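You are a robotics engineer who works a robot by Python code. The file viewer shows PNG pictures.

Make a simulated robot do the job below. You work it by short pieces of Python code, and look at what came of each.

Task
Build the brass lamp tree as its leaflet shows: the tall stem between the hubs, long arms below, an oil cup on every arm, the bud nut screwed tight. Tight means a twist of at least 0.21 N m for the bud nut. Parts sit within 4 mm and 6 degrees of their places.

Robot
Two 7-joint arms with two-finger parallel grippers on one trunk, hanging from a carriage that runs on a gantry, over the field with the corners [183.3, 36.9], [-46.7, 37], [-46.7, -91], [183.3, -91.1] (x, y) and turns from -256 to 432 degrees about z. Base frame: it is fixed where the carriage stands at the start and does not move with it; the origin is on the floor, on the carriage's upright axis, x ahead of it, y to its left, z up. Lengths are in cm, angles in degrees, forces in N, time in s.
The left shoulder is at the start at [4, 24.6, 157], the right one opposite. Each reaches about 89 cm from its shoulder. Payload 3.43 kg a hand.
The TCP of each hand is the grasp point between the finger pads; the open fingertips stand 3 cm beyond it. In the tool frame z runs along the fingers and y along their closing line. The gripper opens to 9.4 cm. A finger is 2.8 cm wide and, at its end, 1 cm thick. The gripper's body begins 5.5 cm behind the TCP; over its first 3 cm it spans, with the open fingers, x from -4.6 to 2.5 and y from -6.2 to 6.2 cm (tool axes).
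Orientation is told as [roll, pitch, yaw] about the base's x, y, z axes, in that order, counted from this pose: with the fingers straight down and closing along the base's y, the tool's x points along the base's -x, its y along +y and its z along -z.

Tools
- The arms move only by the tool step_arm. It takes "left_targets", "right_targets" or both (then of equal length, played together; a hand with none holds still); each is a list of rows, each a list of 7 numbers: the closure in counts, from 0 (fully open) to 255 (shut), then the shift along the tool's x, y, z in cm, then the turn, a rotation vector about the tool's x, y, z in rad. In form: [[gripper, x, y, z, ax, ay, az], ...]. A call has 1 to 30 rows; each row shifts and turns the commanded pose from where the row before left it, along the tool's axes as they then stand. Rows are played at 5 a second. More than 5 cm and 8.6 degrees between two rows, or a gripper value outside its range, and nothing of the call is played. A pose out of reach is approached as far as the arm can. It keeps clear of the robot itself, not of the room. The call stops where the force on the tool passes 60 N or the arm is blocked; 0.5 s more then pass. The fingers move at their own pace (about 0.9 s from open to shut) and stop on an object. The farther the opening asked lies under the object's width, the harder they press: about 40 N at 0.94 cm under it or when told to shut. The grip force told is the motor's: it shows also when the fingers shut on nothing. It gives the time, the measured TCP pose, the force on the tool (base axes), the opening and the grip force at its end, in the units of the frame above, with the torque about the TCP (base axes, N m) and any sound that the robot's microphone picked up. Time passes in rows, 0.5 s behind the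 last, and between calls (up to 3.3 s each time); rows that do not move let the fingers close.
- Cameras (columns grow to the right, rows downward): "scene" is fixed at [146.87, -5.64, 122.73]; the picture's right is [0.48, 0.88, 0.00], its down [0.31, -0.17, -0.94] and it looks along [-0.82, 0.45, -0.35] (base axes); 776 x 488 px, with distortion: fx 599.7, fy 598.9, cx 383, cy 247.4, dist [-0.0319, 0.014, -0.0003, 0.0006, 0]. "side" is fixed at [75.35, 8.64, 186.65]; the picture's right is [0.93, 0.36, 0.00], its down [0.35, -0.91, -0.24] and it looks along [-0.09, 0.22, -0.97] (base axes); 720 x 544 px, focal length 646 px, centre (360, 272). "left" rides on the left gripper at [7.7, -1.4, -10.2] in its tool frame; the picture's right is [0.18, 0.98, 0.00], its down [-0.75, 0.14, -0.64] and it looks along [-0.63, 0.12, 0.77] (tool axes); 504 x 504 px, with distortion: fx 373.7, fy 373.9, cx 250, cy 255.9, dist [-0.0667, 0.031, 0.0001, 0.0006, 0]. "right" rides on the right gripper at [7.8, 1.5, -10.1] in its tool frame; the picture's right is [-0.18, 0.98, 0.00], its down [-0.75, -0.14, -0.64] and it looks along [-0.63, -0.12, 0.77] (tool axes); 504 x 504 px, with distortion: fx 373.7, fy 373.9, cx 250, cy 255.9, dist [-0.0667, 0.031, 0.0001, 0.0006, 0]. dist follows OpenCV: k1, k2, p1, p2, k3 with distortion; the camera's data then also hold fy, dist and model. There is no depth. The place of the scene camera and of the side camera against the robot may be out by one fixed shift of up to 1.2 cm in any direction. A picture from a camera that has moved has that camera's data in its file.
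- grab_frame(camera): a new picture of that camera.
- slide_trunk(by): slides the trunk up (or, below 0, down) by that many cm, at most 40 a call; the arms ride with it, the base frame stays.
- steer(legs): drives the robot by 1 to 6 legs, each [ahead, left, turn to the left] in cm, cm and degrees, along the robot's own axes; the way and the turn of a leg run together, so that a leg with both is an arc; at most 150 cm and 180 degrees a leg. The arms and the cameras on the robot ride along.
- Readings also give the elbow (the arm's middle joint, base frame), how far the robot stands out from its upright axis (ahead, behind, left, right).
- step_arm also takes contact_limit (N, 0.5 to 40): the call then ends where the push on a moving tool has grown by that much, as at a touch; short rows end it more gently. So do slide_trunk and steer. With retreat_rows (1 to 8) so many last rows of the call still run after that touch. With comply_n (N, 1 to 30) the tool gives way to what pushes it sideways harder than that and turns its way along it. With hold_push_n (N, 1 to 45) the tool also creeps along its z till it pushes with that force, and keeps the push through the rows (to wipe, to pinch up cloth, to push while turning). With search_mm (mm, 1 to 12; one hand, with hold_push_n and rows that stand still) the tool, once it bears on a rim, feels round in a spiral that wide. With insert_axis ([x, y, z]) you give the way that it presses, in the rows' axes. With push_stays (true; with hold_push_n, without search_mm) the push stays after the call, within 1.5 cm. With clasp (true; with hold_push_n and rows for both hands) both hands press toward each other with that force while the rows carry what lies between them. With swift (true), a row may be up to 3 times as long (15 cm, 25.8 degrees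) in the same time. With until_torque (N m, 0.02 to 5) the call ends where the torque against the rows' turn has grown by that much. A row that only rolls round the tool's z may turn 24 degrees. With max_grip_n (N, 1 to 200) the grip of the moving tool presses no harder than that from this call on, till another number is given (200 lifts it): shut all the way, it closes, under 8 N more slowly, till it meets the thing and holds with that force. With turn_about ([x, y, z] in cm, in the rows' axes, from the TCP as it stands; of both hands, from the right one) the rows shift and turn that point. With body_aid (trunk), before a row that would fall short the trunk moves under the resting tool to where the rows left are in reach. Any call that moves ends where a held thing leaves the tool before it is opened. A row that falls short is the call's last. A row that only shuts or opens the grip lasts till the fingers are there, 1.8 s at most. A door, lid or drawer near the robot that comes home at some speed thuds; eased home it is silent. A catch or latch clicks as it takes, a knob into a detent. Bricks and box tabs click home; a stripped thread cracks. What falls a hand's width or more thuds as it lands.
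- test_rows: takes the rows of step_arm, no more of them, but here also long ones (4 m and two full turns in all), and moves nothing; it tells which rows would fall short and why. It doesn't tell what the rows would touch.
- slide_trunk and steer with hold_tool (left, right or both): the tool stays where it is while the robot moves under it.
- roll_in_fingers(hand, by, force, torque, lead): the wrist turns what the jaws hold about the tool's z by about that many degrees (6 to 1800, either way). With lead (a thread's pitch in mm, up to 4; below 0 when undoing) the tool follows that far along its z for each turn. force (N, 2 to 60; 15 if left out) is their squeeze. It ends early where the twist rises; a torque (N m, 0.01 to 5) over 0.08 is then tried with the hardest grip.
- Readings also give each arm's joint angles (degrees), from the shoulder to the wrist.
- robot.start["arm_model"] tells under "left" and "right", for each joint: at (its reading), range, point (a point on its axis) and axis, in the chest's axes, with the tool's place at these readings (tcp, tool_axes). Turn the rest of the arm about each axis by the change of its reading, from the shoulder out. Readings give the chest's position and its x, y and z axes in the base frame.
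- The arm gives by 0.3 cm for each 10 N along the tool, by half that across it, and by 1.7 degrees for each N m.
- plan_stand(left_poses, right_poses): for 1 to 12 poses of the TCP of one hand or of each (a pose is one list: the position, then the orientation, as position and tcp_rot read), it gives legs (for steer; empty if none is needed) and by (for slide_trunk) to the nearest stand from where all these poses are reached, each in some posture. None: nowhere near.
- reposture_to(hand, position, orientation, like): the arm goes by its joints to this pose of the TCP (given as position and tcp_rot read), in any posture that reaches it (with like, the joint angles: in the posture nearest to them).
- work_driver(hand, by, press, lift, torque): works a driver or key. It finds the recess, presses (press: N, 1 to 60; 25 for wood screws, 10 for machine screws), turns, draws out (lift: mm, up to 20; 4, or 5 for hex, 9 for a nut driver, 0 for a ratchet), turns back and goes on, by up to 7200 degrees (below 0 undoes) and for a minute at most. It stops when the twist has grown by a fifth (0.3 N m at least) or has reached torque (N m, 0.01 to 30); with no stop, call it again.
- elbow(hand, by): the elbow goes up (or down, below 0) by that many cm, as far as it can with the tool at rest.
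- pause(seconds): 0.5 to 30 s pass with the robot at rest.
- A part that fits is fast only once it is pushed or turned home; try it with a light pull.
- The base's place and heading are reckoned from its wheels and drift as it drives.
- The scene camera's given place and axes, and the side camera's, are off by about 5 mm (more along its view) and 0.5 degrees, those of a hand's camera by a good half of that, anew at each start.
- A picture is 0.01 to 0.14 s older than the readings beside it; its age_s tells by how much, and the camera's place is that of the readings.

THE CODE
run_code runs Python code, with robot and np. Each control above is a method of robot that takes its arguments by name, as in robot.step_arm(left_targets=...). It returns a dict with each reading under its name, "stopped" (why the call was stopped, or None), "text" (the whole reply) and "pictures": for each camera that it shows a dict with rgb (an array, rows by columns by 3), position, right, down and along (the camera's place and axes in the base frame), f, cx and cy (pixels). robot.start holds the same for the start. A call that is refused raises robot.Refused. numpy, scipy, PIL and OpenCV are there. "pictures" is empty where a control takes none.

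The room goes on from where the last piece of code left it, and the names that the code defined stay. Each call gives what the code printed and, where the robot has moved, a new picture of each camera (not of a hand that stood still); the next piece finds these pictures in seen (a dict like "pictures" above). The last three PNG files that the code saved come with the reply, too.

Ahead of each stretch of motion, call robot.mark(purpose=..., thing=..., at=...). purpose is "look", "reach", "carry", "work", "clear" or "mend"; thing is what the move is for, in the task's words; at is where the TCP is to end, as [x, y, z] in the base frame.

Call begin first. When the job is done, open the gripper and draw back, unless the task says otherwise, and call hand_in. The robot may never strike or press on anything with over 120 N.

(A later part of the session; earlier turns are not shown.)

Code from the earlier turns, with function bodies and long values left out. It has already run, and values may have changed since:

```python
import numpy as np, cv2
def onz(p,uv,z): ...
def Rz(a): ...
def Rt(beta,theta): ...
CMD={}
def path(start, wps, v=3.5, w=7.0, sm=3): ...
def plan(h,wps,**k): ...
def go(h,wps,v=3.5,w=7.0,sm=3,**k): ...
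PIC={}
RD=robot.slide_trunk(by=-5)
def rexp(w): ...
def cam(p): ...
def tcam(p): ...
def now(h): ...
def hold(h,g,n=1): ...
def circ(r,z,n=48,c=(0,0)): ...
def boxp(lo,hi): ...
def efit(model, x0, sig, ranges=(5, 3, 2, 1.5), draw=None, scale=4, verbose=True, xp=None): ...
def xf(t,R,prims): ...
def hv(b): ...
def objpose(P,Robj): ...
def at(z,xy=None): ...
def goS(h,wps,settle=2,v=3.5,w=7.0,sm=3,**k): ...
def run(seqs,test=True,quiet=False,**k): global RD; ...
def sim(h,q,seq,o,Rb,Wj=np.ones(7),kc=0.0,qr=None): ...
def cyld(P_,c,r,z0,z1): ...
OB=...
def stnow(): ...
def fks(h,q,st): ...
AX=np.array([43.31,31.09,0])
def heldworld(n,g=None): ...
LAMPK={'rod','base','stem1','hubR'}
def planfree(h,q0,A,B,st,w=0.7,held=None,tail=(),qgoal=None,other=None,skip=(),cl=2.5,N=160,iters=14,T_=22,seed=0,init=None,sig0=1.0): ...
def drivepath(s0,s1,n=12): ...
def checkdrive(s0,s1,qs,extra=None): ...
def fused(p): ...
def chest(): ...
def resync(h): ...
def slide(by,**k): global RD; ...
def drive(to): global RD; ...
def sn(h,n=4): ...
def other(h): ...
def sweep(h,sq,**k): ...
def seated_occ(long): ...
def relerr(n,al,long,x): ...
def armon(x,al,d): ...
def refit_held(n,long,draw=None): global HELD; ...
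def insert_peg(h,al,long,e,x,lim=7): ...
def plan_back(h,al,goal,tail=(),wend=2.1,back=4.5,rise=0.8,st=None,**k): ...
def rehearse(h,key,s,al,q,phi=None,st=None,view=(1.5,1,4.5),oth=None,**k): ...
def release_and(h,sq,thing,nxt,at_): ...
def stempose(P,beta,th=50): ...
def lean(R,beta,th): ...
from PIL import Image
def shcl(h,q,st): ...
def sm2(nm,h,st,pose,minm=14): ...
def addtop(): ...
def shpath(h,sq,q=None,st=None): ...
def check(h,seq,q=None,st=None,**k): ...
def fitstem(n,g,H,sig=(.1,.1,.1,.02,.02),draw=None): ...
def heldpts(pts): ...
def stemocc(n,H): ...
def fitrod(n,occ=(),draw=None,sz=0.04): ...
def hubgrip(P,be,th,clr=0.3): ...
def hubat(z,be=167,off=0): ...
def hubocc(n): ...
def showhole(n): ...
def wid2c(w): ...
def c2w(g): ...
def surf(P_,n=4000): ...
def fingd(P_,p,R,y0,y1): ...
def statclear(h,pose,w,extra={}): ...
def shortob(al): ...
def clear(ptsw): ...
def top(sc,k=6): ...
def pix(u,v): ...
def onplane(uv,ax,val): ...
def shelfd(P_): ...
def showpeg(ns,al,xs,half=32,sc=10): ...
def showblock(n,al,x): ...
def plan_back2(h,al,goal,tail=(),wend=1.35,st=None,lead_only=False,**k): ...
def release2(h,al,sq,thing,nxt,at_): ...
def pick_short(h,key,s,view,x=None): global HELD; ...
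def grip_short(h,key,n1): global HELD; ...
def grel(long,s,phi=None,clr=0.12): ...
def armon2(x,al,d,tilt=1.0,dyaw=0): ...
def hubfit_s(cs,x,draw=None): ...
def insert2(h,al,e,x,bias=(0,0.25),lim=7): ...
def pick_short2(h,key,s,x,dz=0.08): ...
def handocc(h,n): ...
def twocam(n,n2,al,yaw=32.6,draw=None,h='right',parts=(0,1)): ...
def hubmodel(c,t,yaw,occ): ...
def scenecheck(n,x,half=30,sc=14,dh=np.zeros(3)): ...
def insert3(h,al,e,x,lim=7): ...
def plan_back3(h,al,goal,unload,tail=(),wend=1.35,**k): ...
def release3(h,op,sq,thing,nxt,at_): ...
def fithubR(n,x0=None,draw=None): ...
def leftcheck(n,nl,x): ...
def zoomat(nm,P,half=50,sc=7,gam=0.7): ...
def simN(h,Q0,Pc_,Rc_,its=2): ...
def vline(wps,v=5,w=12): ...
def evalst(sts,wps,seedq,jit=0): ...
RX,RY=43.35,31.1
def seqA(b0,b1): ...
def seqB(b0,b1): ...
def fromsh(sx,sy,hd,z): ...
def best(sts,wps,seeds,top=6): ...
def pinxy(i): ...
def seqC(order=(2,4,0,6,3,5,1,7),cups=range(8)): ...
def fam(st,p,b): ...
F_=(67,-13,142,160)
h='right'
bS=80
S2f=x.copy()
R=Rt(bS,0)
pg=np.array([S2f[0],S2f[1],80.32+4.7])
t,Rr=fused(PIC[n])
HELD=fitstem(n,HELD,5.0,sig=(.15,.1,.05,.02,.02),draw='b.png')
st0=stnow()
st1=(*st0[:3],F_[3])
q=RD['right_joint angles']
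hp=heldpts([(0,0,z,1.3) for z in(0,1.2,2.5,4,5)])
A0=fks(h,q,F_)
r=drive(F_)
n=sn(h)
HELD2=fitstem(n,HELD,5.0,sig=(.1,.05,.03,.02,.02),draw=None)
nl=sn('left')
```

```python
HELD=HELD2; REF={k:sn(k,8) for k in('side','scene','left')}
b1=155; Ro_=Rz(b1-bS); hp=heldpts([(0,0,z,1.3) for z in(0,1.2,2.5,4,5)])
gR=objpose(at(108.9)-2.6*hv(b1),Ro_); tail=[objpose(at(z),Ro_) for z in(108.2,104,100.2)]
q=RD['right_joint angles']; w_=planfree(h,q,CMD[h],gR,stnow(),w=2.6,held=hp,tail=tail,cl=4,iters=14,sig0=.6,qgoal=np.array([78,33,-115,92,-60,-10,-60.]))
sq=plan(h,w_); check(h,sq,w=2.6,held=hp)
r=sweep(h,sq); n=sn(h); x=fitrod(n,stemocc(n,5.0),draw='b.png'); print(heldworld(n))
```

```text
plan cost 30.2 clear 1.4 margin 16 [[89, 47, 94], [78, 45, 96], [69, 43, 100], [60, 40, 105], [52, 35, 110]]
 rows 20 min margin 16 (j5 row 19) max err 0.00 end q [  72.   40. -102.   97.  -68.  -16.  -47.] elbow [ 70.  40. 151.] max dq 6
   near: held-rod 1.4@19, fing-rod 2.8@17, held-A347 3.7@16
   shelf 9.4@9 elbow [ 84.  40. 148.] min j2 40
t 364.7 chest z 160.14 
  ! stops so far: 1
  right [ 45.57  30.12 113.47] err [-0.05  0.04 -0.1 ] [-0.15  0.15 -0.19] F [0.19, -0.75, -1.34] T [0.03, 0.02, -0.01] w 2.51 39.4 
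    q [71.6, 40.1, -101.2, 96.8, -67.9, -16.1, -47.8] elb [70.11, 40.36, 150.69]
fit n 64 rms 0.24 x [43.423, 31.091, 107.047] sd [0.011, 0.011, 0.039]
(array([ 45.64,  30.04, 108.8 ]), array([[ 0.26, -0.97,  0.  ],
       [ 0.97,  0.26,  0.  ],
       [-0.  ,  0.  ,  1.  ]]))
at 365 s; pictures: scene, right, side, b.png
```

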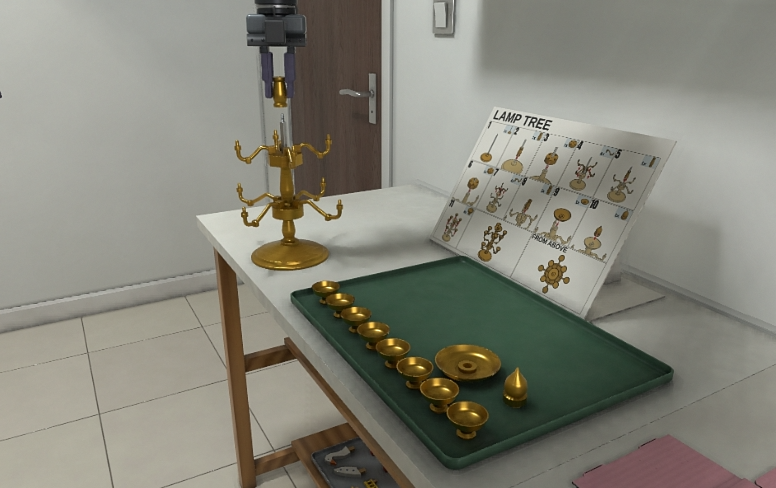

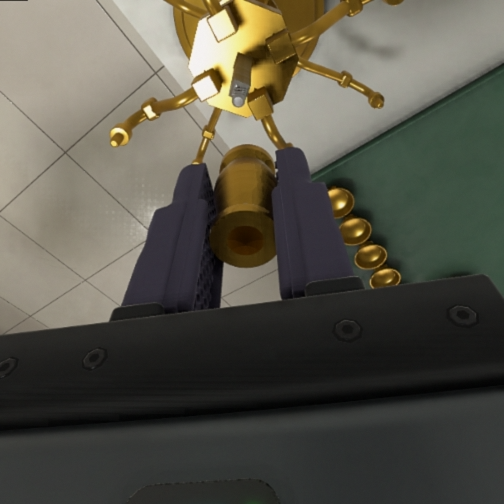

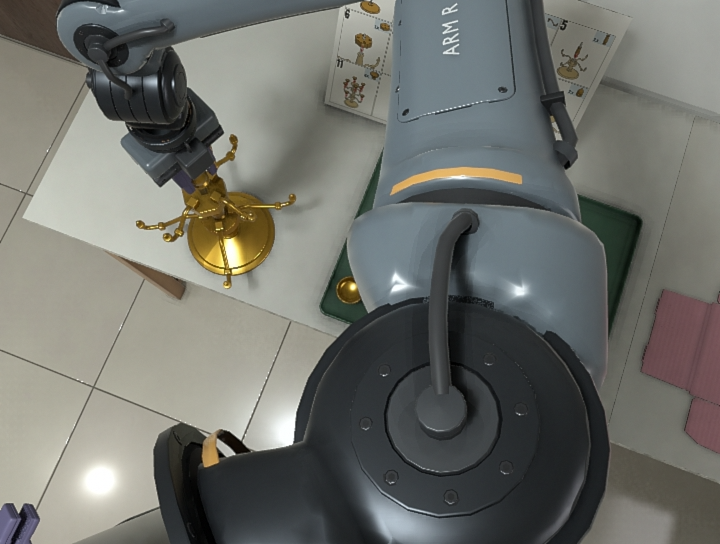

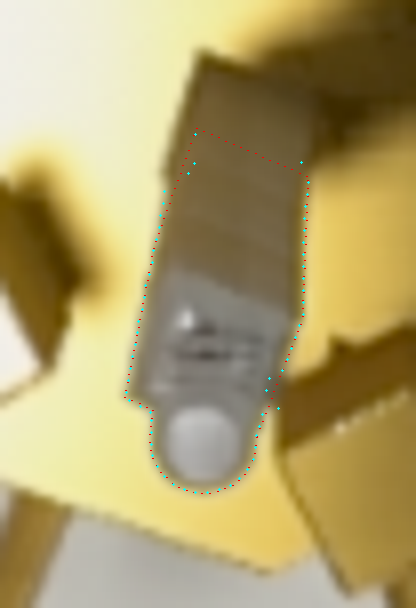

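```python
RODF=x.copy(); resync(h); xy=RODF[:2]
r=goS(h,[(*objpose(at(108.3,xy),Ro_),255,1.2),(*objpose(at(107.6,xy),Ro_),255,0.6)],sm=2,settle=1)
n=sn(h); t,Rr=heldworld(n); print(t-at(107.6,xy))
if np.linalg.norm(t[:2]-xy)<0.2:
    resync(h)
    r=go(h,[(*objpose(at(107.3,xy),Ro_),255,0.3),(*objpose(at(104.8,xy),Ro_),255,0.45),(*objpose(at(100.7,xy),Ro_),255,0.5),(*objpose(at(99.9,xy),Ro_),255,0.16)],sm=1,contact_limit=6)
    n=sn(h); print(heldworld(n)[0])
```

```text
t 366.0 chest z 160.14 
  ! stops so far: 1
  right [ 43.39  31.07 112.25] err [ 0.05 -0.09 -0.01] [ 0.23 -0.19  0.24] F [-0.6, -0.7, -0.9] T [0.02, 0.0, 0.02] w 2.51 40.4 
    q [71.2, 36.3, -101.4, 89.8, -67.1, -14.8, -51.0] elb [68.14, 39.47, 150.5]
[ 0.06 -0.07 -0.01]
t 370.4 chest z 160.15 
  ! stops so far: 1
  right [ 43.34  31.03 104.83] err [ 0.   -0.13  0.27] [-0.05 -0.07  0.01] F [-0.3, 0.0, 2.4] T [0.07, -0.05, -0.03] w 2.51 40.2 
    q [64.4, 31.7, -103.9, 78.4, -58.3, -15.3, -57.9] elb [66.85, 37.55, 146.28]
[ 43.43  30.96 100.17]
at 370 s; pictures: scene, right, side
```

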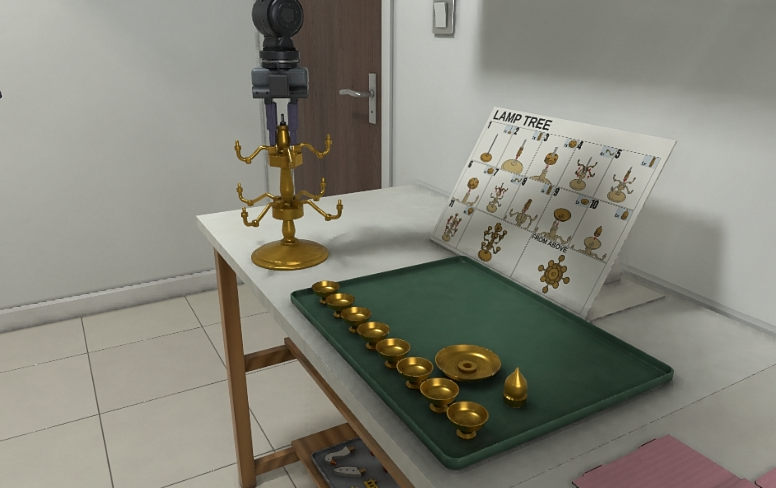

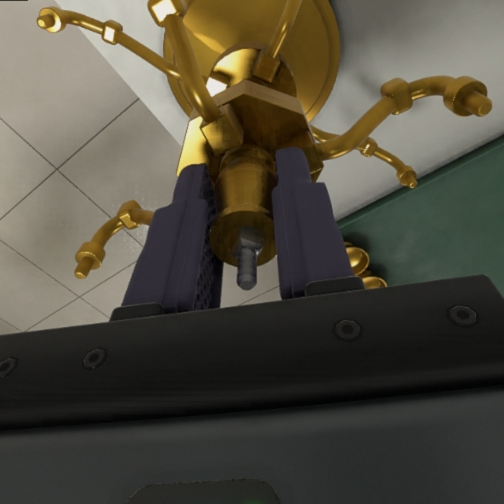

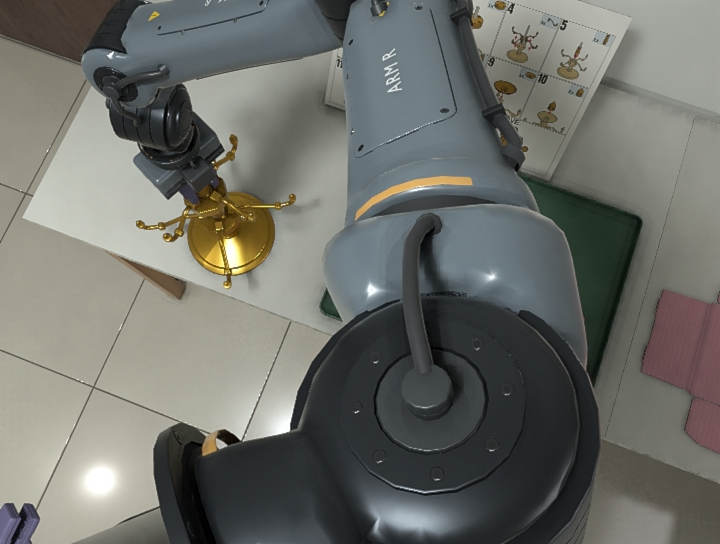

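```python
NROD=n
OB['stem2L']=lambda P_:cyld(P_,AX,1.3,100.1,105.2); LAMPK.add('stem2L')
DI=np.array([93.8,36.1,80.32]); bD=110
resync(h); p,R=CMD[h]
lead=[(p+[0,0,0.1],R,wid2c(3.8),0.05),(p+[0,0,3.2],R,wid2c(4.2),1.6),(p+[0,0,5.5]-3.0*hv(b1),R,wid2c(4.6),2.5)]
q=sim(h,RD['right_joint angles'],plan(h,lead),*chest())[-1][0]
gD=(DI+[0,0,10.5],Rt(bD,0)); w_=planfree(h,q,lead[-1][:2],gD,stnow(),w=7,tail=[(DI+[0,0,3.4],gD[1])],cl=4,iters=14,sig0=.6,qgoal=np.array([25,62,-120,62,0,0,-40.]))
w_=[(a,b,max(0,wid2c(4.6)*(1-(i+1)/10))) for i,(a,b) in enumerate(w_)]
sq=plan(h,lead[1:]+w_); sq=[(a,b,min(g,wid2c(3.9))) for a,b,g in sq]; check(h,sq)
robot.mark(purpose='clear',thing='second short stem',at=lead[-1][0].tolist())
r=run({h:hold(h,wid2c(3.9),1)},quiet=True); print(RD['right_grip_width'],RD['right_ft_force'])
robot.mark(purpose='reach',thing='dish',at=(DI+[0,0,3.4]).tolist())
r=sweep(h,sq); n=sn(h); ND=n
```

```text
plan cost 26.9 clear 3.3 margin 19 [[54, 32, 111], [63, 34, 107], [70, 35, 101], [79, 35, 96], [87, 36, 93]]
 rows 21 min margin 20 (j5 row 5) max err 0.00 end q [  24.   69. -115.   76.   -0.   -5.  -49.] elbow [ 94.  36. 146.] max dq 6
   near: fing-stem2L 0.5@0, fing-A257 0.8@0, fing-A77 0.9@0, fing-rod 1.2@0, fing-A347 1.6@0, fing-A167 1.8@0, fing-hubOL 2.2@0, body-rod 3.8@0, fing-nut 3.9@20
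   shelf 11.0@7 elbow [ 80.  41. 151.] min j2 32
3.93 [1.1, -0.3, 3.5]
t 376.1 chest z 159.91 
  ! stops so far: 1
  right [93.73 36.15 90.68] err [-0.07  0.05 -0.14] [-0.16  0.05  0.31] F [0.31, -0.07, 0.05] T [0.0, -0.01, 0.01] w 9.25 0.0 
    q [23.8, 69.1, -114.5, 75.9, -0.8, -4.8, -49.3] elb [94.3, 36.2, 145.99]
at 376 s; pictures: scene, right, side
```

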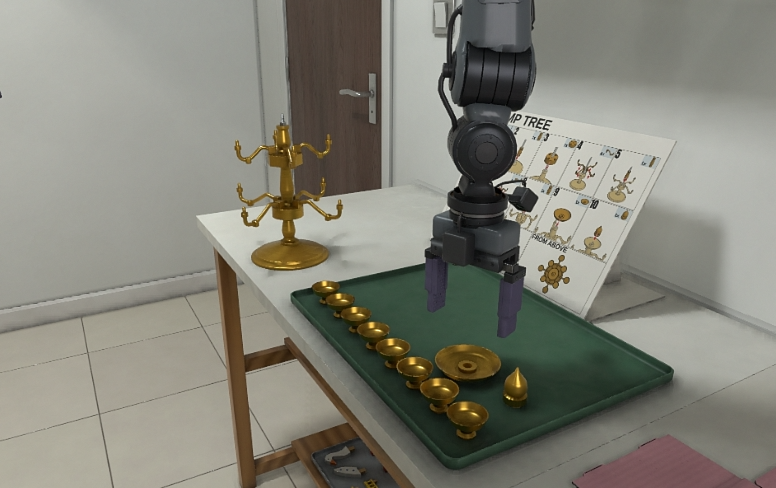

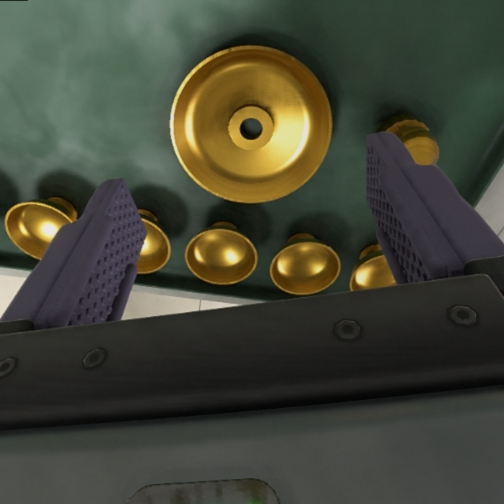

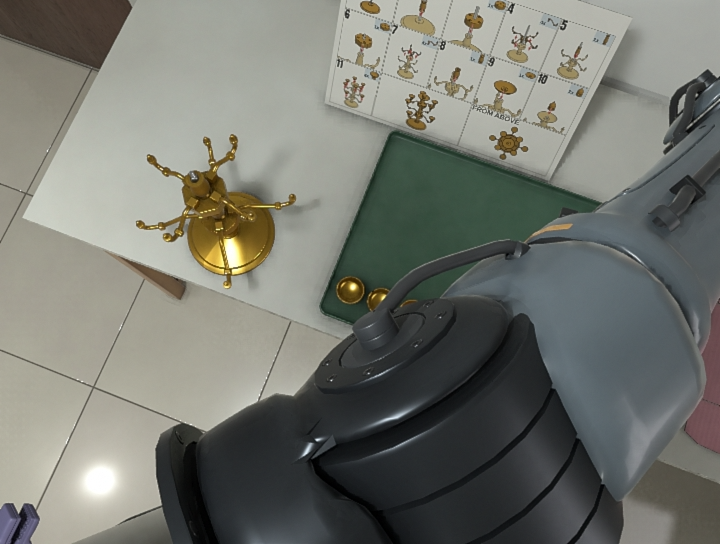

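```python
NOW={k:sn(k,8) for k in('side','scene','left')}
rows=[]
for k,half,sc in(('side',90,3),('scene',90,3),('left',90,3)):
    a,_=zoomat(REF[k],[43.4,31.1,96],half,sc); b,_=zoomat(NOW[k],[43.4,31.1,96],half,sc); rows.append(np.vstack([b,np.clip(128+2*(b.astype(int)-a),0,255).astype(np.uint8)]))
Image.fromarray(np.hstack(rows)).save('a.png')
def dishobjs(c,t,R,d,occ=()):
    rr,hr,rb,hb,ri=d
    return [(c,xf(t,R,[circ(rr,hr,96)]),'gold',occ),(c,xf(t,R,[circ(ri,hb)]),'dark',occ)]
c=cam(ND); cs=cam(NOW['scene'])
x=efit(lambda x:dishobjs(c,np.r_[x[:2],80.32],np.eye(3),x[2:7])+dishobjs(cs,np.r_[x[:2]+x[7]*cs['right'][:2],80.32+x[8]],np.eye(3),x[2:7])[:1],[93.8,36.1,4.2,1.4,1.2,0.8,0.6,0,0],[.5,.5,.2,.2,.01,.2,.1,.2,.1],ranges=(6,3,1.5),draw='b.png'); xd=x.copy()
```

```text
fit n 470 rms 0.15 x [93.923, 36.055, 4.212, 1.534, 1.2, 0.814, 0.606, -0.066, 0.024] sd [0.004, 0.017, 0.009, 0.042, 0.01, 0.047, 0.005, 0.018, 0.048]
at 376 s; pictures: a.png, b.png
```

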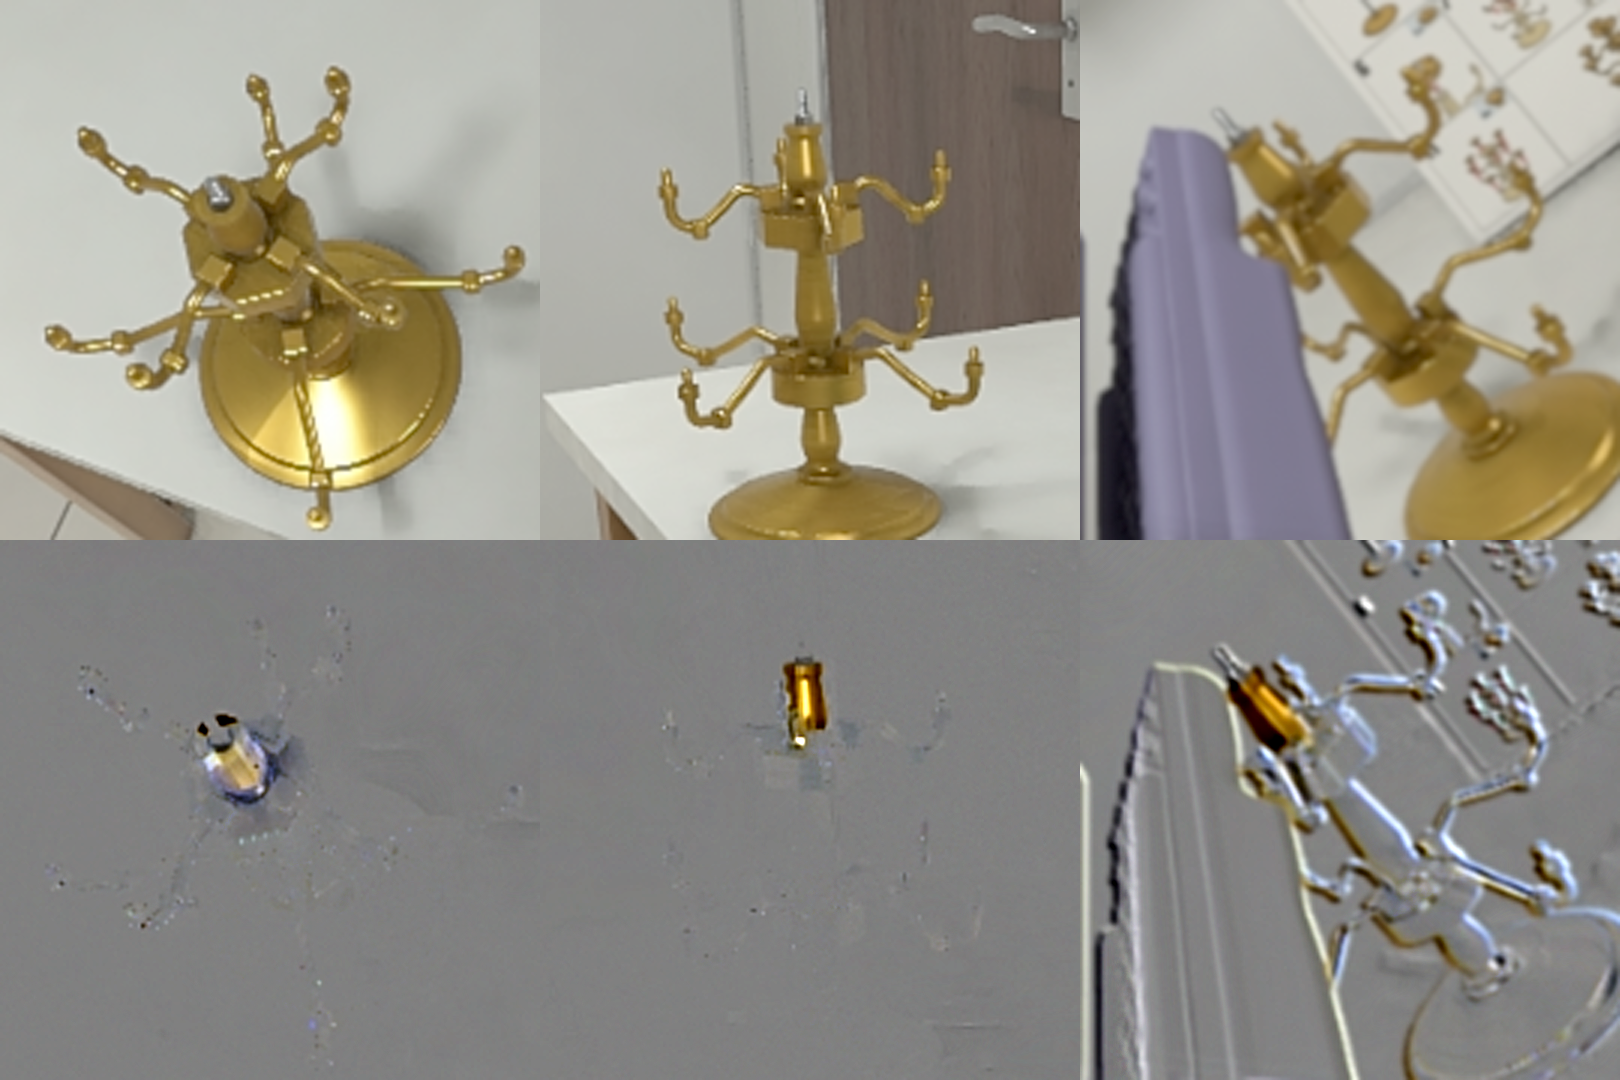

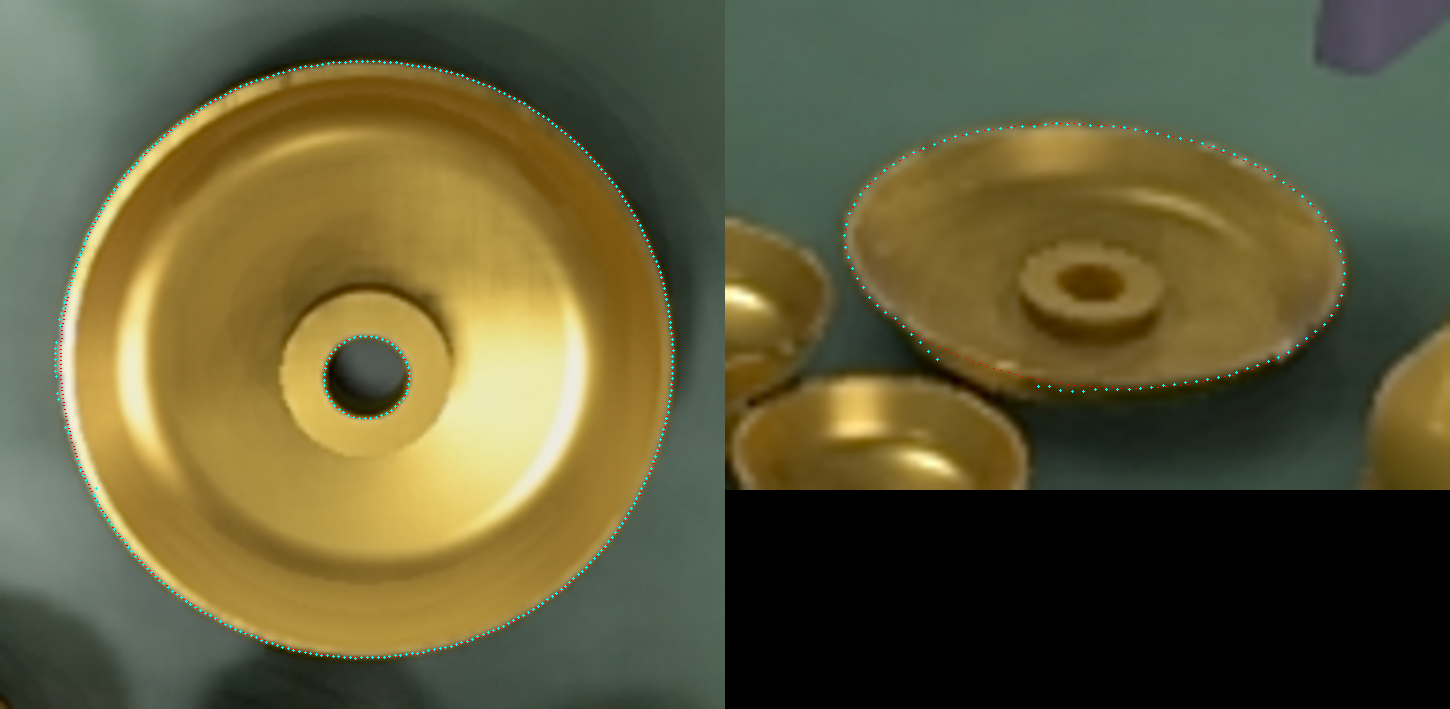

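```python
DD=[4.21,1.5,1.2,0.8,0.605]; R=Rt(bD,0); pg=np.array([xd[0],xd[1],83.87]); resync(h)
r=goS(h,[(pg+[0,0,1.9],R,0,2.2)],sm=2,settle=1); print(now(h)[0]-pg); resync(h)
r=go(h,[(pg,R,0,0.5)],sm=1,contact_limit=4)
assert not r['stopped']
r=run({h:hold(h,255,1)})
n=sn(h); t,Rr=fused(PIC[n]); G0=(Rr.T@(np.array([*t[:2],80.32])-t),Rr.T)
def fitround(n,g,objs,gp,sig=(.15,.1,.05,.02,.02),draw=None,ranges=(5,3,1.5)):
    c=tcam(n); gp=np.array(gp,float)
    def pose(x): Rr=g[1]@rexp([x[3],x[4],0]); return g[0]+g[1]@gp+x[:3]-Rr@gp,Rr
    return pose(efit(lambda x:objs(c,*pose(x)),np.zeros(5),sig,ranges=ranges,draw=draw))
def fingocc(w): return [boxp((-1.45,s*w/2,-5),(1.45,s*(w/2+1.6),3.05)) for s in(-1,1)]+[boxp((-3,-7,-9),(2.6,7,-5.4))]
HELD=fitround(n,G0,lambda c,t,R:dishobjs(c,t,R,DD,fingocc(8.3)),[0,0,1.5],draw='b.png'); print(HELD[0],heldworld(n)); OB.pop('dish',None)
```

```text
t 377.5 chest z 160.1 
  ! stops so far: 1
  right [93.98 35.95 85.7 ] err [ 0.05 -0.11 -0.07] [ 0.12 -0.14 -0.24] F [-0.2, 0.8, 0.1] T [0.02, -0.01, -0.01] w 9.25 0.0 
    q [19.6, 58.7, -115.6, 61.3, 2.5, -0.8, -44.4] elb [91.5, 33.9, 141.15]
[ 0.05 -0.11  1.83]
t 378.9 chest z 160.1 
  ! stops so far: 1
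  right [93.94 36.04 83.9 ] err [ 0.02 -0.01  0.03] [ 0.25 -0.08 -0.22] F [0.6, -0.6, 0.2] T [0.0, 0.04, 0.0] w 9.25 0.1 
    q [17.5, 54.7, -114.8, 54.8, 3.1, 1.4, -43.2] elb [90.6, 32.7, 138.88]
t 380.0 chest z 160.1 
  ! stops so far: 1
  right [93.98 36.03 83.9 ] err [ 0.05 -0.02  0.01] [-0.29  0.17 -0.13] F [-0.03, 0.23, -0.04] T [-0.02, 0.03, 0.0] w 8.27 39.7 
    q [17.4, 54.7, -114.8, 54.5, 3.2, 2.2, -43.2] elb [90.6, 32.7, 138.88]
fit n 397 rms 0.19 x [0.032, -0.012, -0.074, 0.001, -0.002] sd [0.004, 0.003, 0.01, 0.002, 0.002]
[0.04 0.   3.51] (array([93.96, 36.05, 80.39]), array([[ 1., -0., -0.],
       [-0.,  1., -0.],
       [ 0.,  0.,  1.]]))
at 380 s; pictures: scene, right, side, b.png
```

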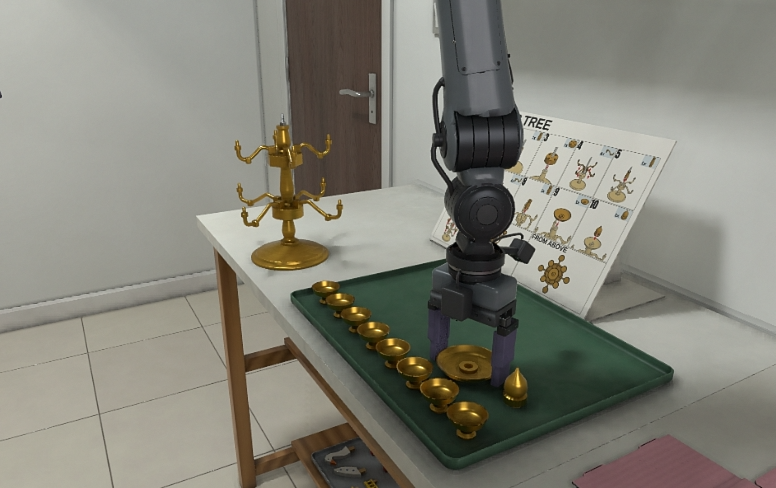

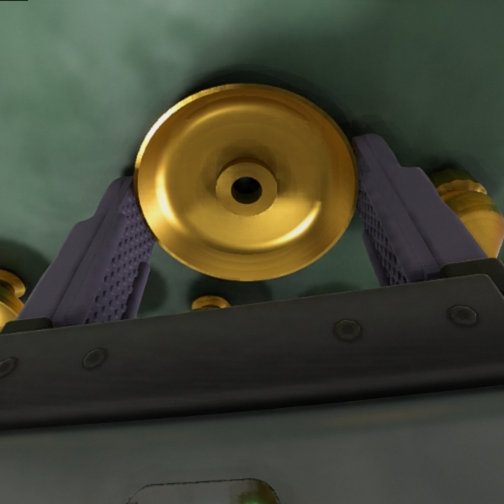

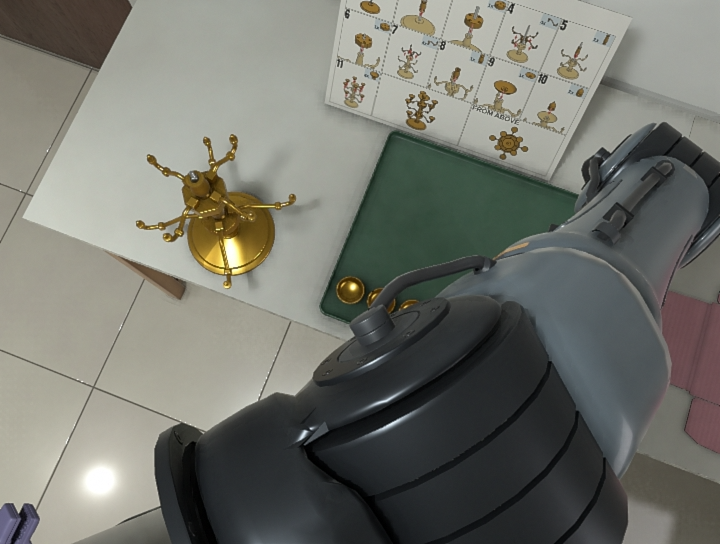

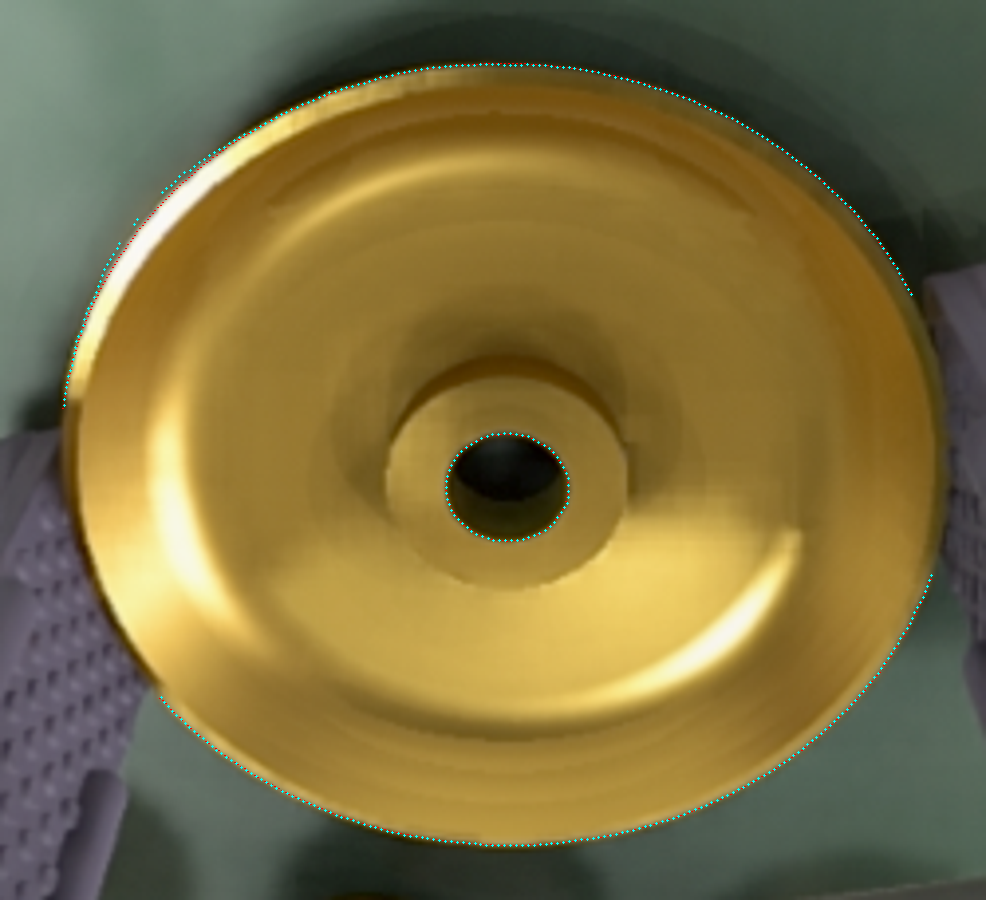

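```python
XYR=np.array([43.42,31.05]); b1=145; Ro_=Rz(b1-bD)
hp=heldpts([(3.4*np.cos(a),3.4*np.sin(a),0.75,0.9) for a in np.arange(12)*np.pi/6 for _ in range(2)]+[(0,0,0.75,0.75)]*4)
p,R=CMD[h]; lead=[(p+[0,0,4.5],R,255,2.2)]; q=sim(h,RD['right_joint angles'],plan(h,lead),*chest())[-1][0]
gR=objpose(at(109.2,XYR)+[3.5,0,0],Ro_); tail=[objpose(at(z,XYR),Ro_) for z in(108.3,105.2)]
w_=planfree(h,q,lead[-1][:2],gR,stnow(),w=8.3,held=hp,tail=tail,cl=4,iters=14,sig0=.5,qgoal=np.array([78,36,-112,95,-62,-10,-45.]))
sq=plan(h,lead+w_+[(*objpose(at(108.6,XYR)+[0.6,0,0],Ro_),255,2),(*objpose(at(108.0,XYR),Ro_),255,0.8)]); check(h,sq,w=8.3,held=hp)
robot.mark(purpose='carry',thing='dish',at=objpose(at(105.2,XYR),Ro_)[0].tolist())
r=sweep(h,sq); n=sn(h); H2=fitround(n,HELD,lambda c,t,R:dishobjs(c,t,R,DD,fingocc(8.3)),[0,0,1.5],sig=(.1,.05,.05,.03,.03),draw='b.png'); print(H2[0]-HELD[0]); print(heldworld(n,H2))
```

```text
plan cost 27.8 clear 2.1 margin 21 [[87, 38, 89], [77, 38, 92], [68, 38, 98], [61, 39, 106], [53, 36, 111]]
 rows 23 min margin 21 (j5 row 20) max err 0.00 end q [  75.   35. -109.   90.  -62.  -12.  -38.] elbow [ 67.  40. 152.] max dq 6
   near: held-tray 0.6@0, held-rod 0.9@22, held-table 0.9@0, held-cup5 1.0@0, fing-tray 1.4@0, fing-table 1.7@0, fing-nut 2.1@0, held-cup6 2.3@0, fing-cup4 2.5@0
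   shelf 10.4@13 elbow [ 79.  41. 150.] min j2 35
t 385.5 chest z 160.24 
  ! stops so far: 1
  right [ 43.57  30.98 111.6 ] err [ 0.12 -0.07  0.09] [ 0.21 -0.06  0.03] F [-0.4, -0.02, -1.06] T [0.02, 0.0, 0.0] w 8.27 40.0 
    q [75.2, 35.0, -109.1, 90.1, -62.3, -12.0, -38.2] elb [66.96, 39.22, 151.85]
fit n 282 rms 0.25 x [-0.037, -0.028, 0.057, 0.004, -0.004] sd [0.006, 0.004, 0.015, 0.003, 0.002]
[-0.03 -0.02  0.06]
(array([ 43.56,  30.96, 108.03]), array([[ 0.82, -0.57, -0.  ],
       [ 0.57,  0.82, -0.01],
       [ 0.01,  0.01,  1.  ]]))
at 386 s; pictures: scene, right, side, b.png
```

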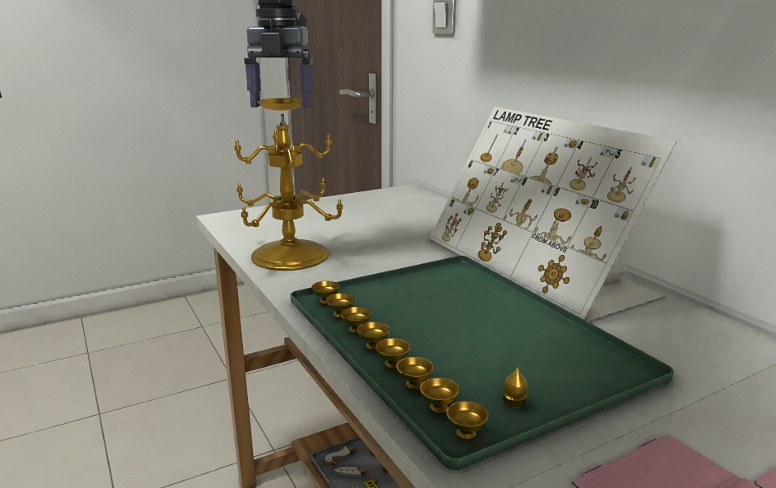

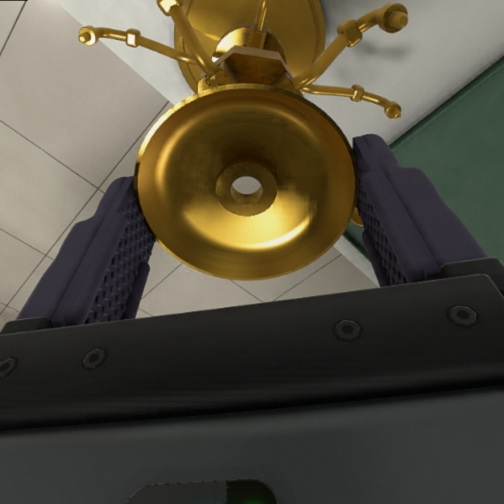

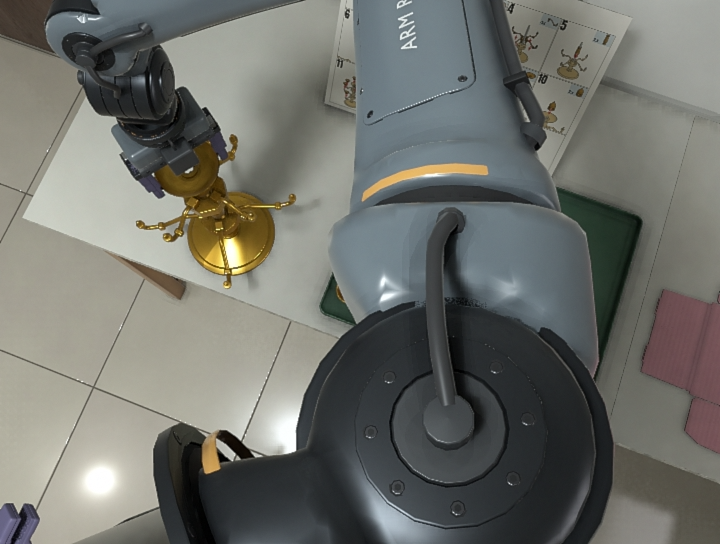

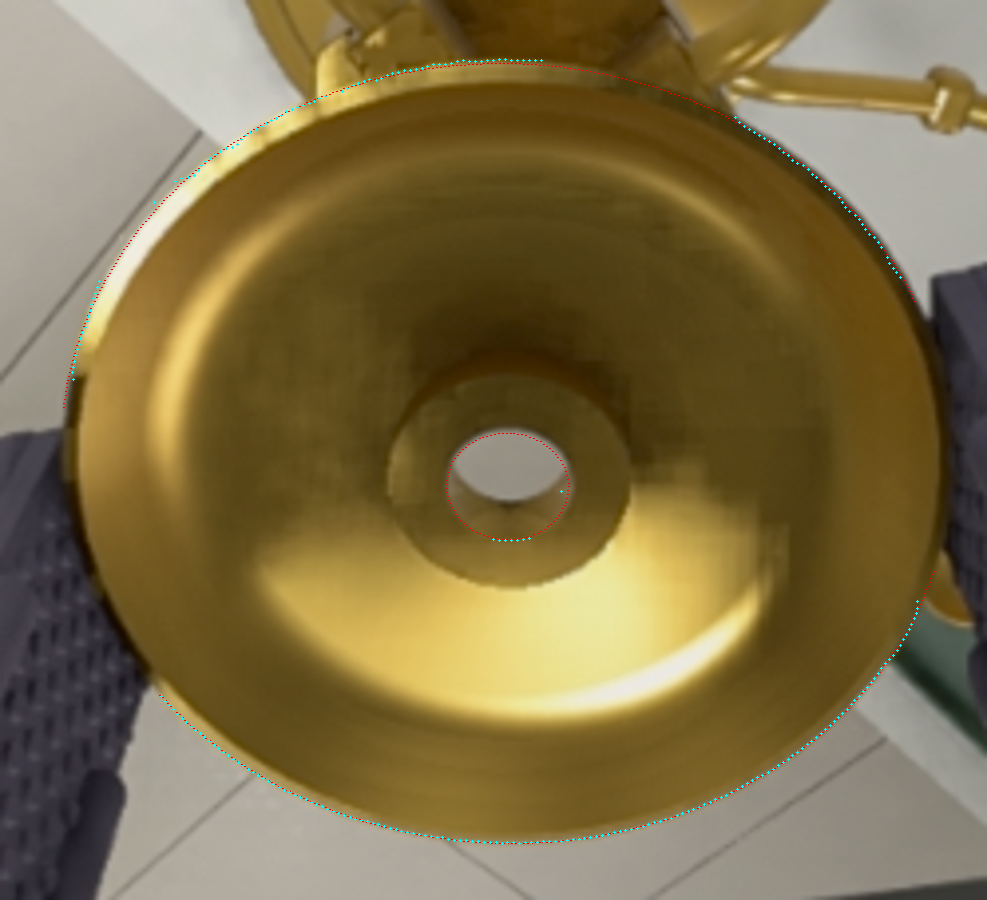

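```python
HELD=((HELD[0]+H2[0])/2,HELD[1]); resync(h)
r=goS(h,[(*objpose(at(107.5,XYR),Ro_),255,0.3),(*objpose(at(106.1,XYR),Ro_),255,0.4),(*objpose(at(104.98,XYR),Ro_),255,0.16)],sm=1,settle=1,contact_limit=5)
n=sn(h); print(heldworld(n)[0]); a,_=zoomat(n,at(106.3),70,8); Image.fromarray(a).save('a.png')
```

```text
t 388.8 chest z 160.23 
  ! stops so far: 1 
  ! stopped in row 14 (right hand): the force on the tool changed by as much as was asked; the commanded pose now lies on the row's line, as far along as the tool got
  right [ 43.41  31.11 108.7 ] err [0. 0. 0.] [0. 0. 0.] F [1.2, -0.8, -0.4] T [-0.01, -0.02, -0.01] w 8.27 39.9 
    q [72.3, 33.4, -109.8, 85.6, -58.9, -12.0, -41.1] elb [66.45, 38.69, 149.95]
[ 43.37  31.08 105.16]
at 389 s; pictures: scene, right, side, a.png
```

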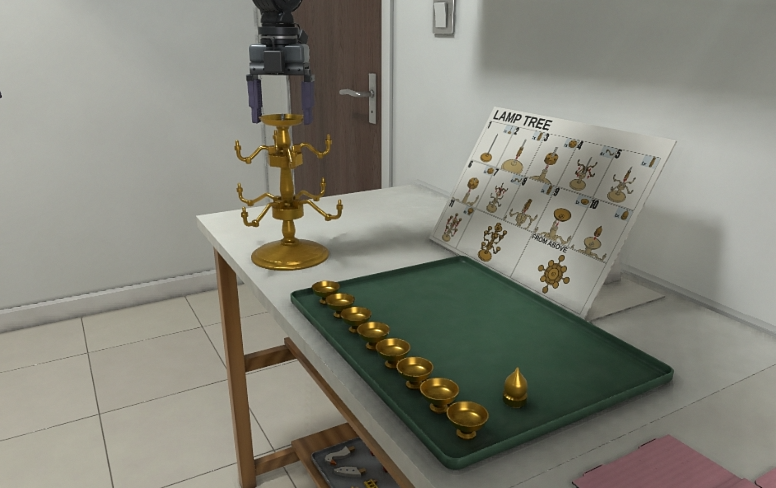

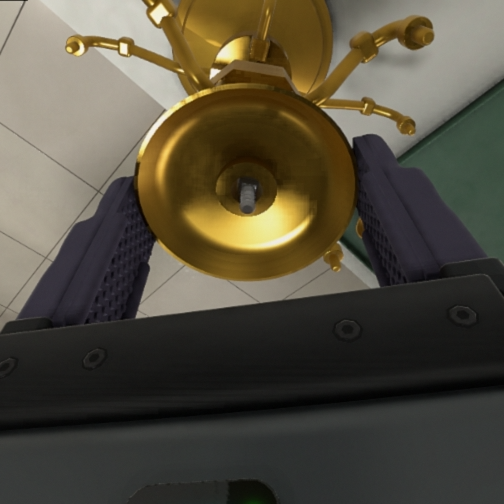

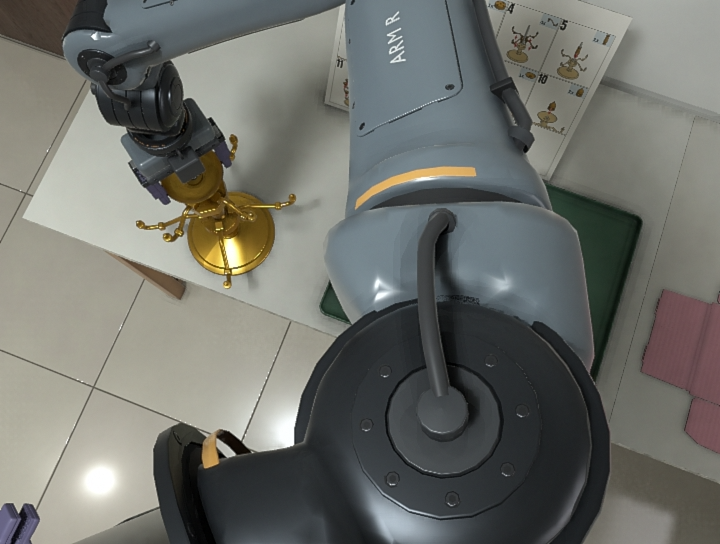

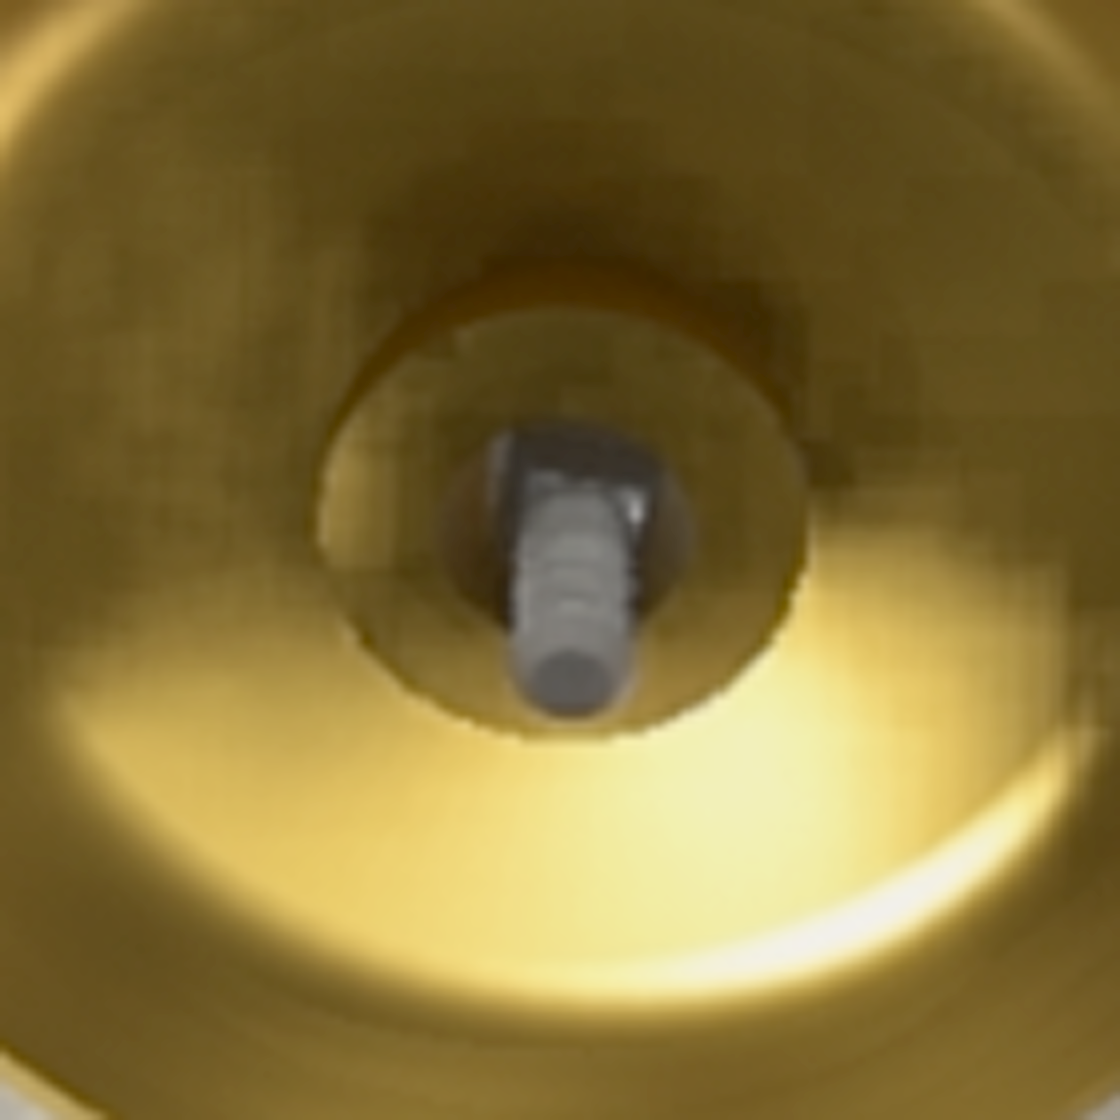

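```python
NDS=n; c=cam(n); uv0=zoomat(n,at(106.3),70,8)[1]
print('tip at z107.05',onz(c,uv0+np.array([572,684])/8-0.44,107.05))
print('boss hole centre',heldworld(n)[0])
c2=cam(NROD); a,u2=zoomat(NROD,at(106.3),45,10); 
ns=sn('scene',8); b,u3=zoomat(ns,[103.3,36.2,82.6],30,15); 
Image.fromarray(np.hstack([a,b])).save('a.png'); print(u2,u3)
print([k for k in PIC if k[0]=='r'][-14:])
```

```text
tip at z107.05 [ 43.53  31.02 107.05]
boss hole centre [ 43.37  31.08 105.16]
[202 215] [488 363]
['r183', 'r186', 'r190', 'r191', 'r194', 'r196', 'r197', 'r202', 'r203', 'r204', 'r205', 'r209', 'r210', 'r211']
at 389 s; pictures: a.png
```

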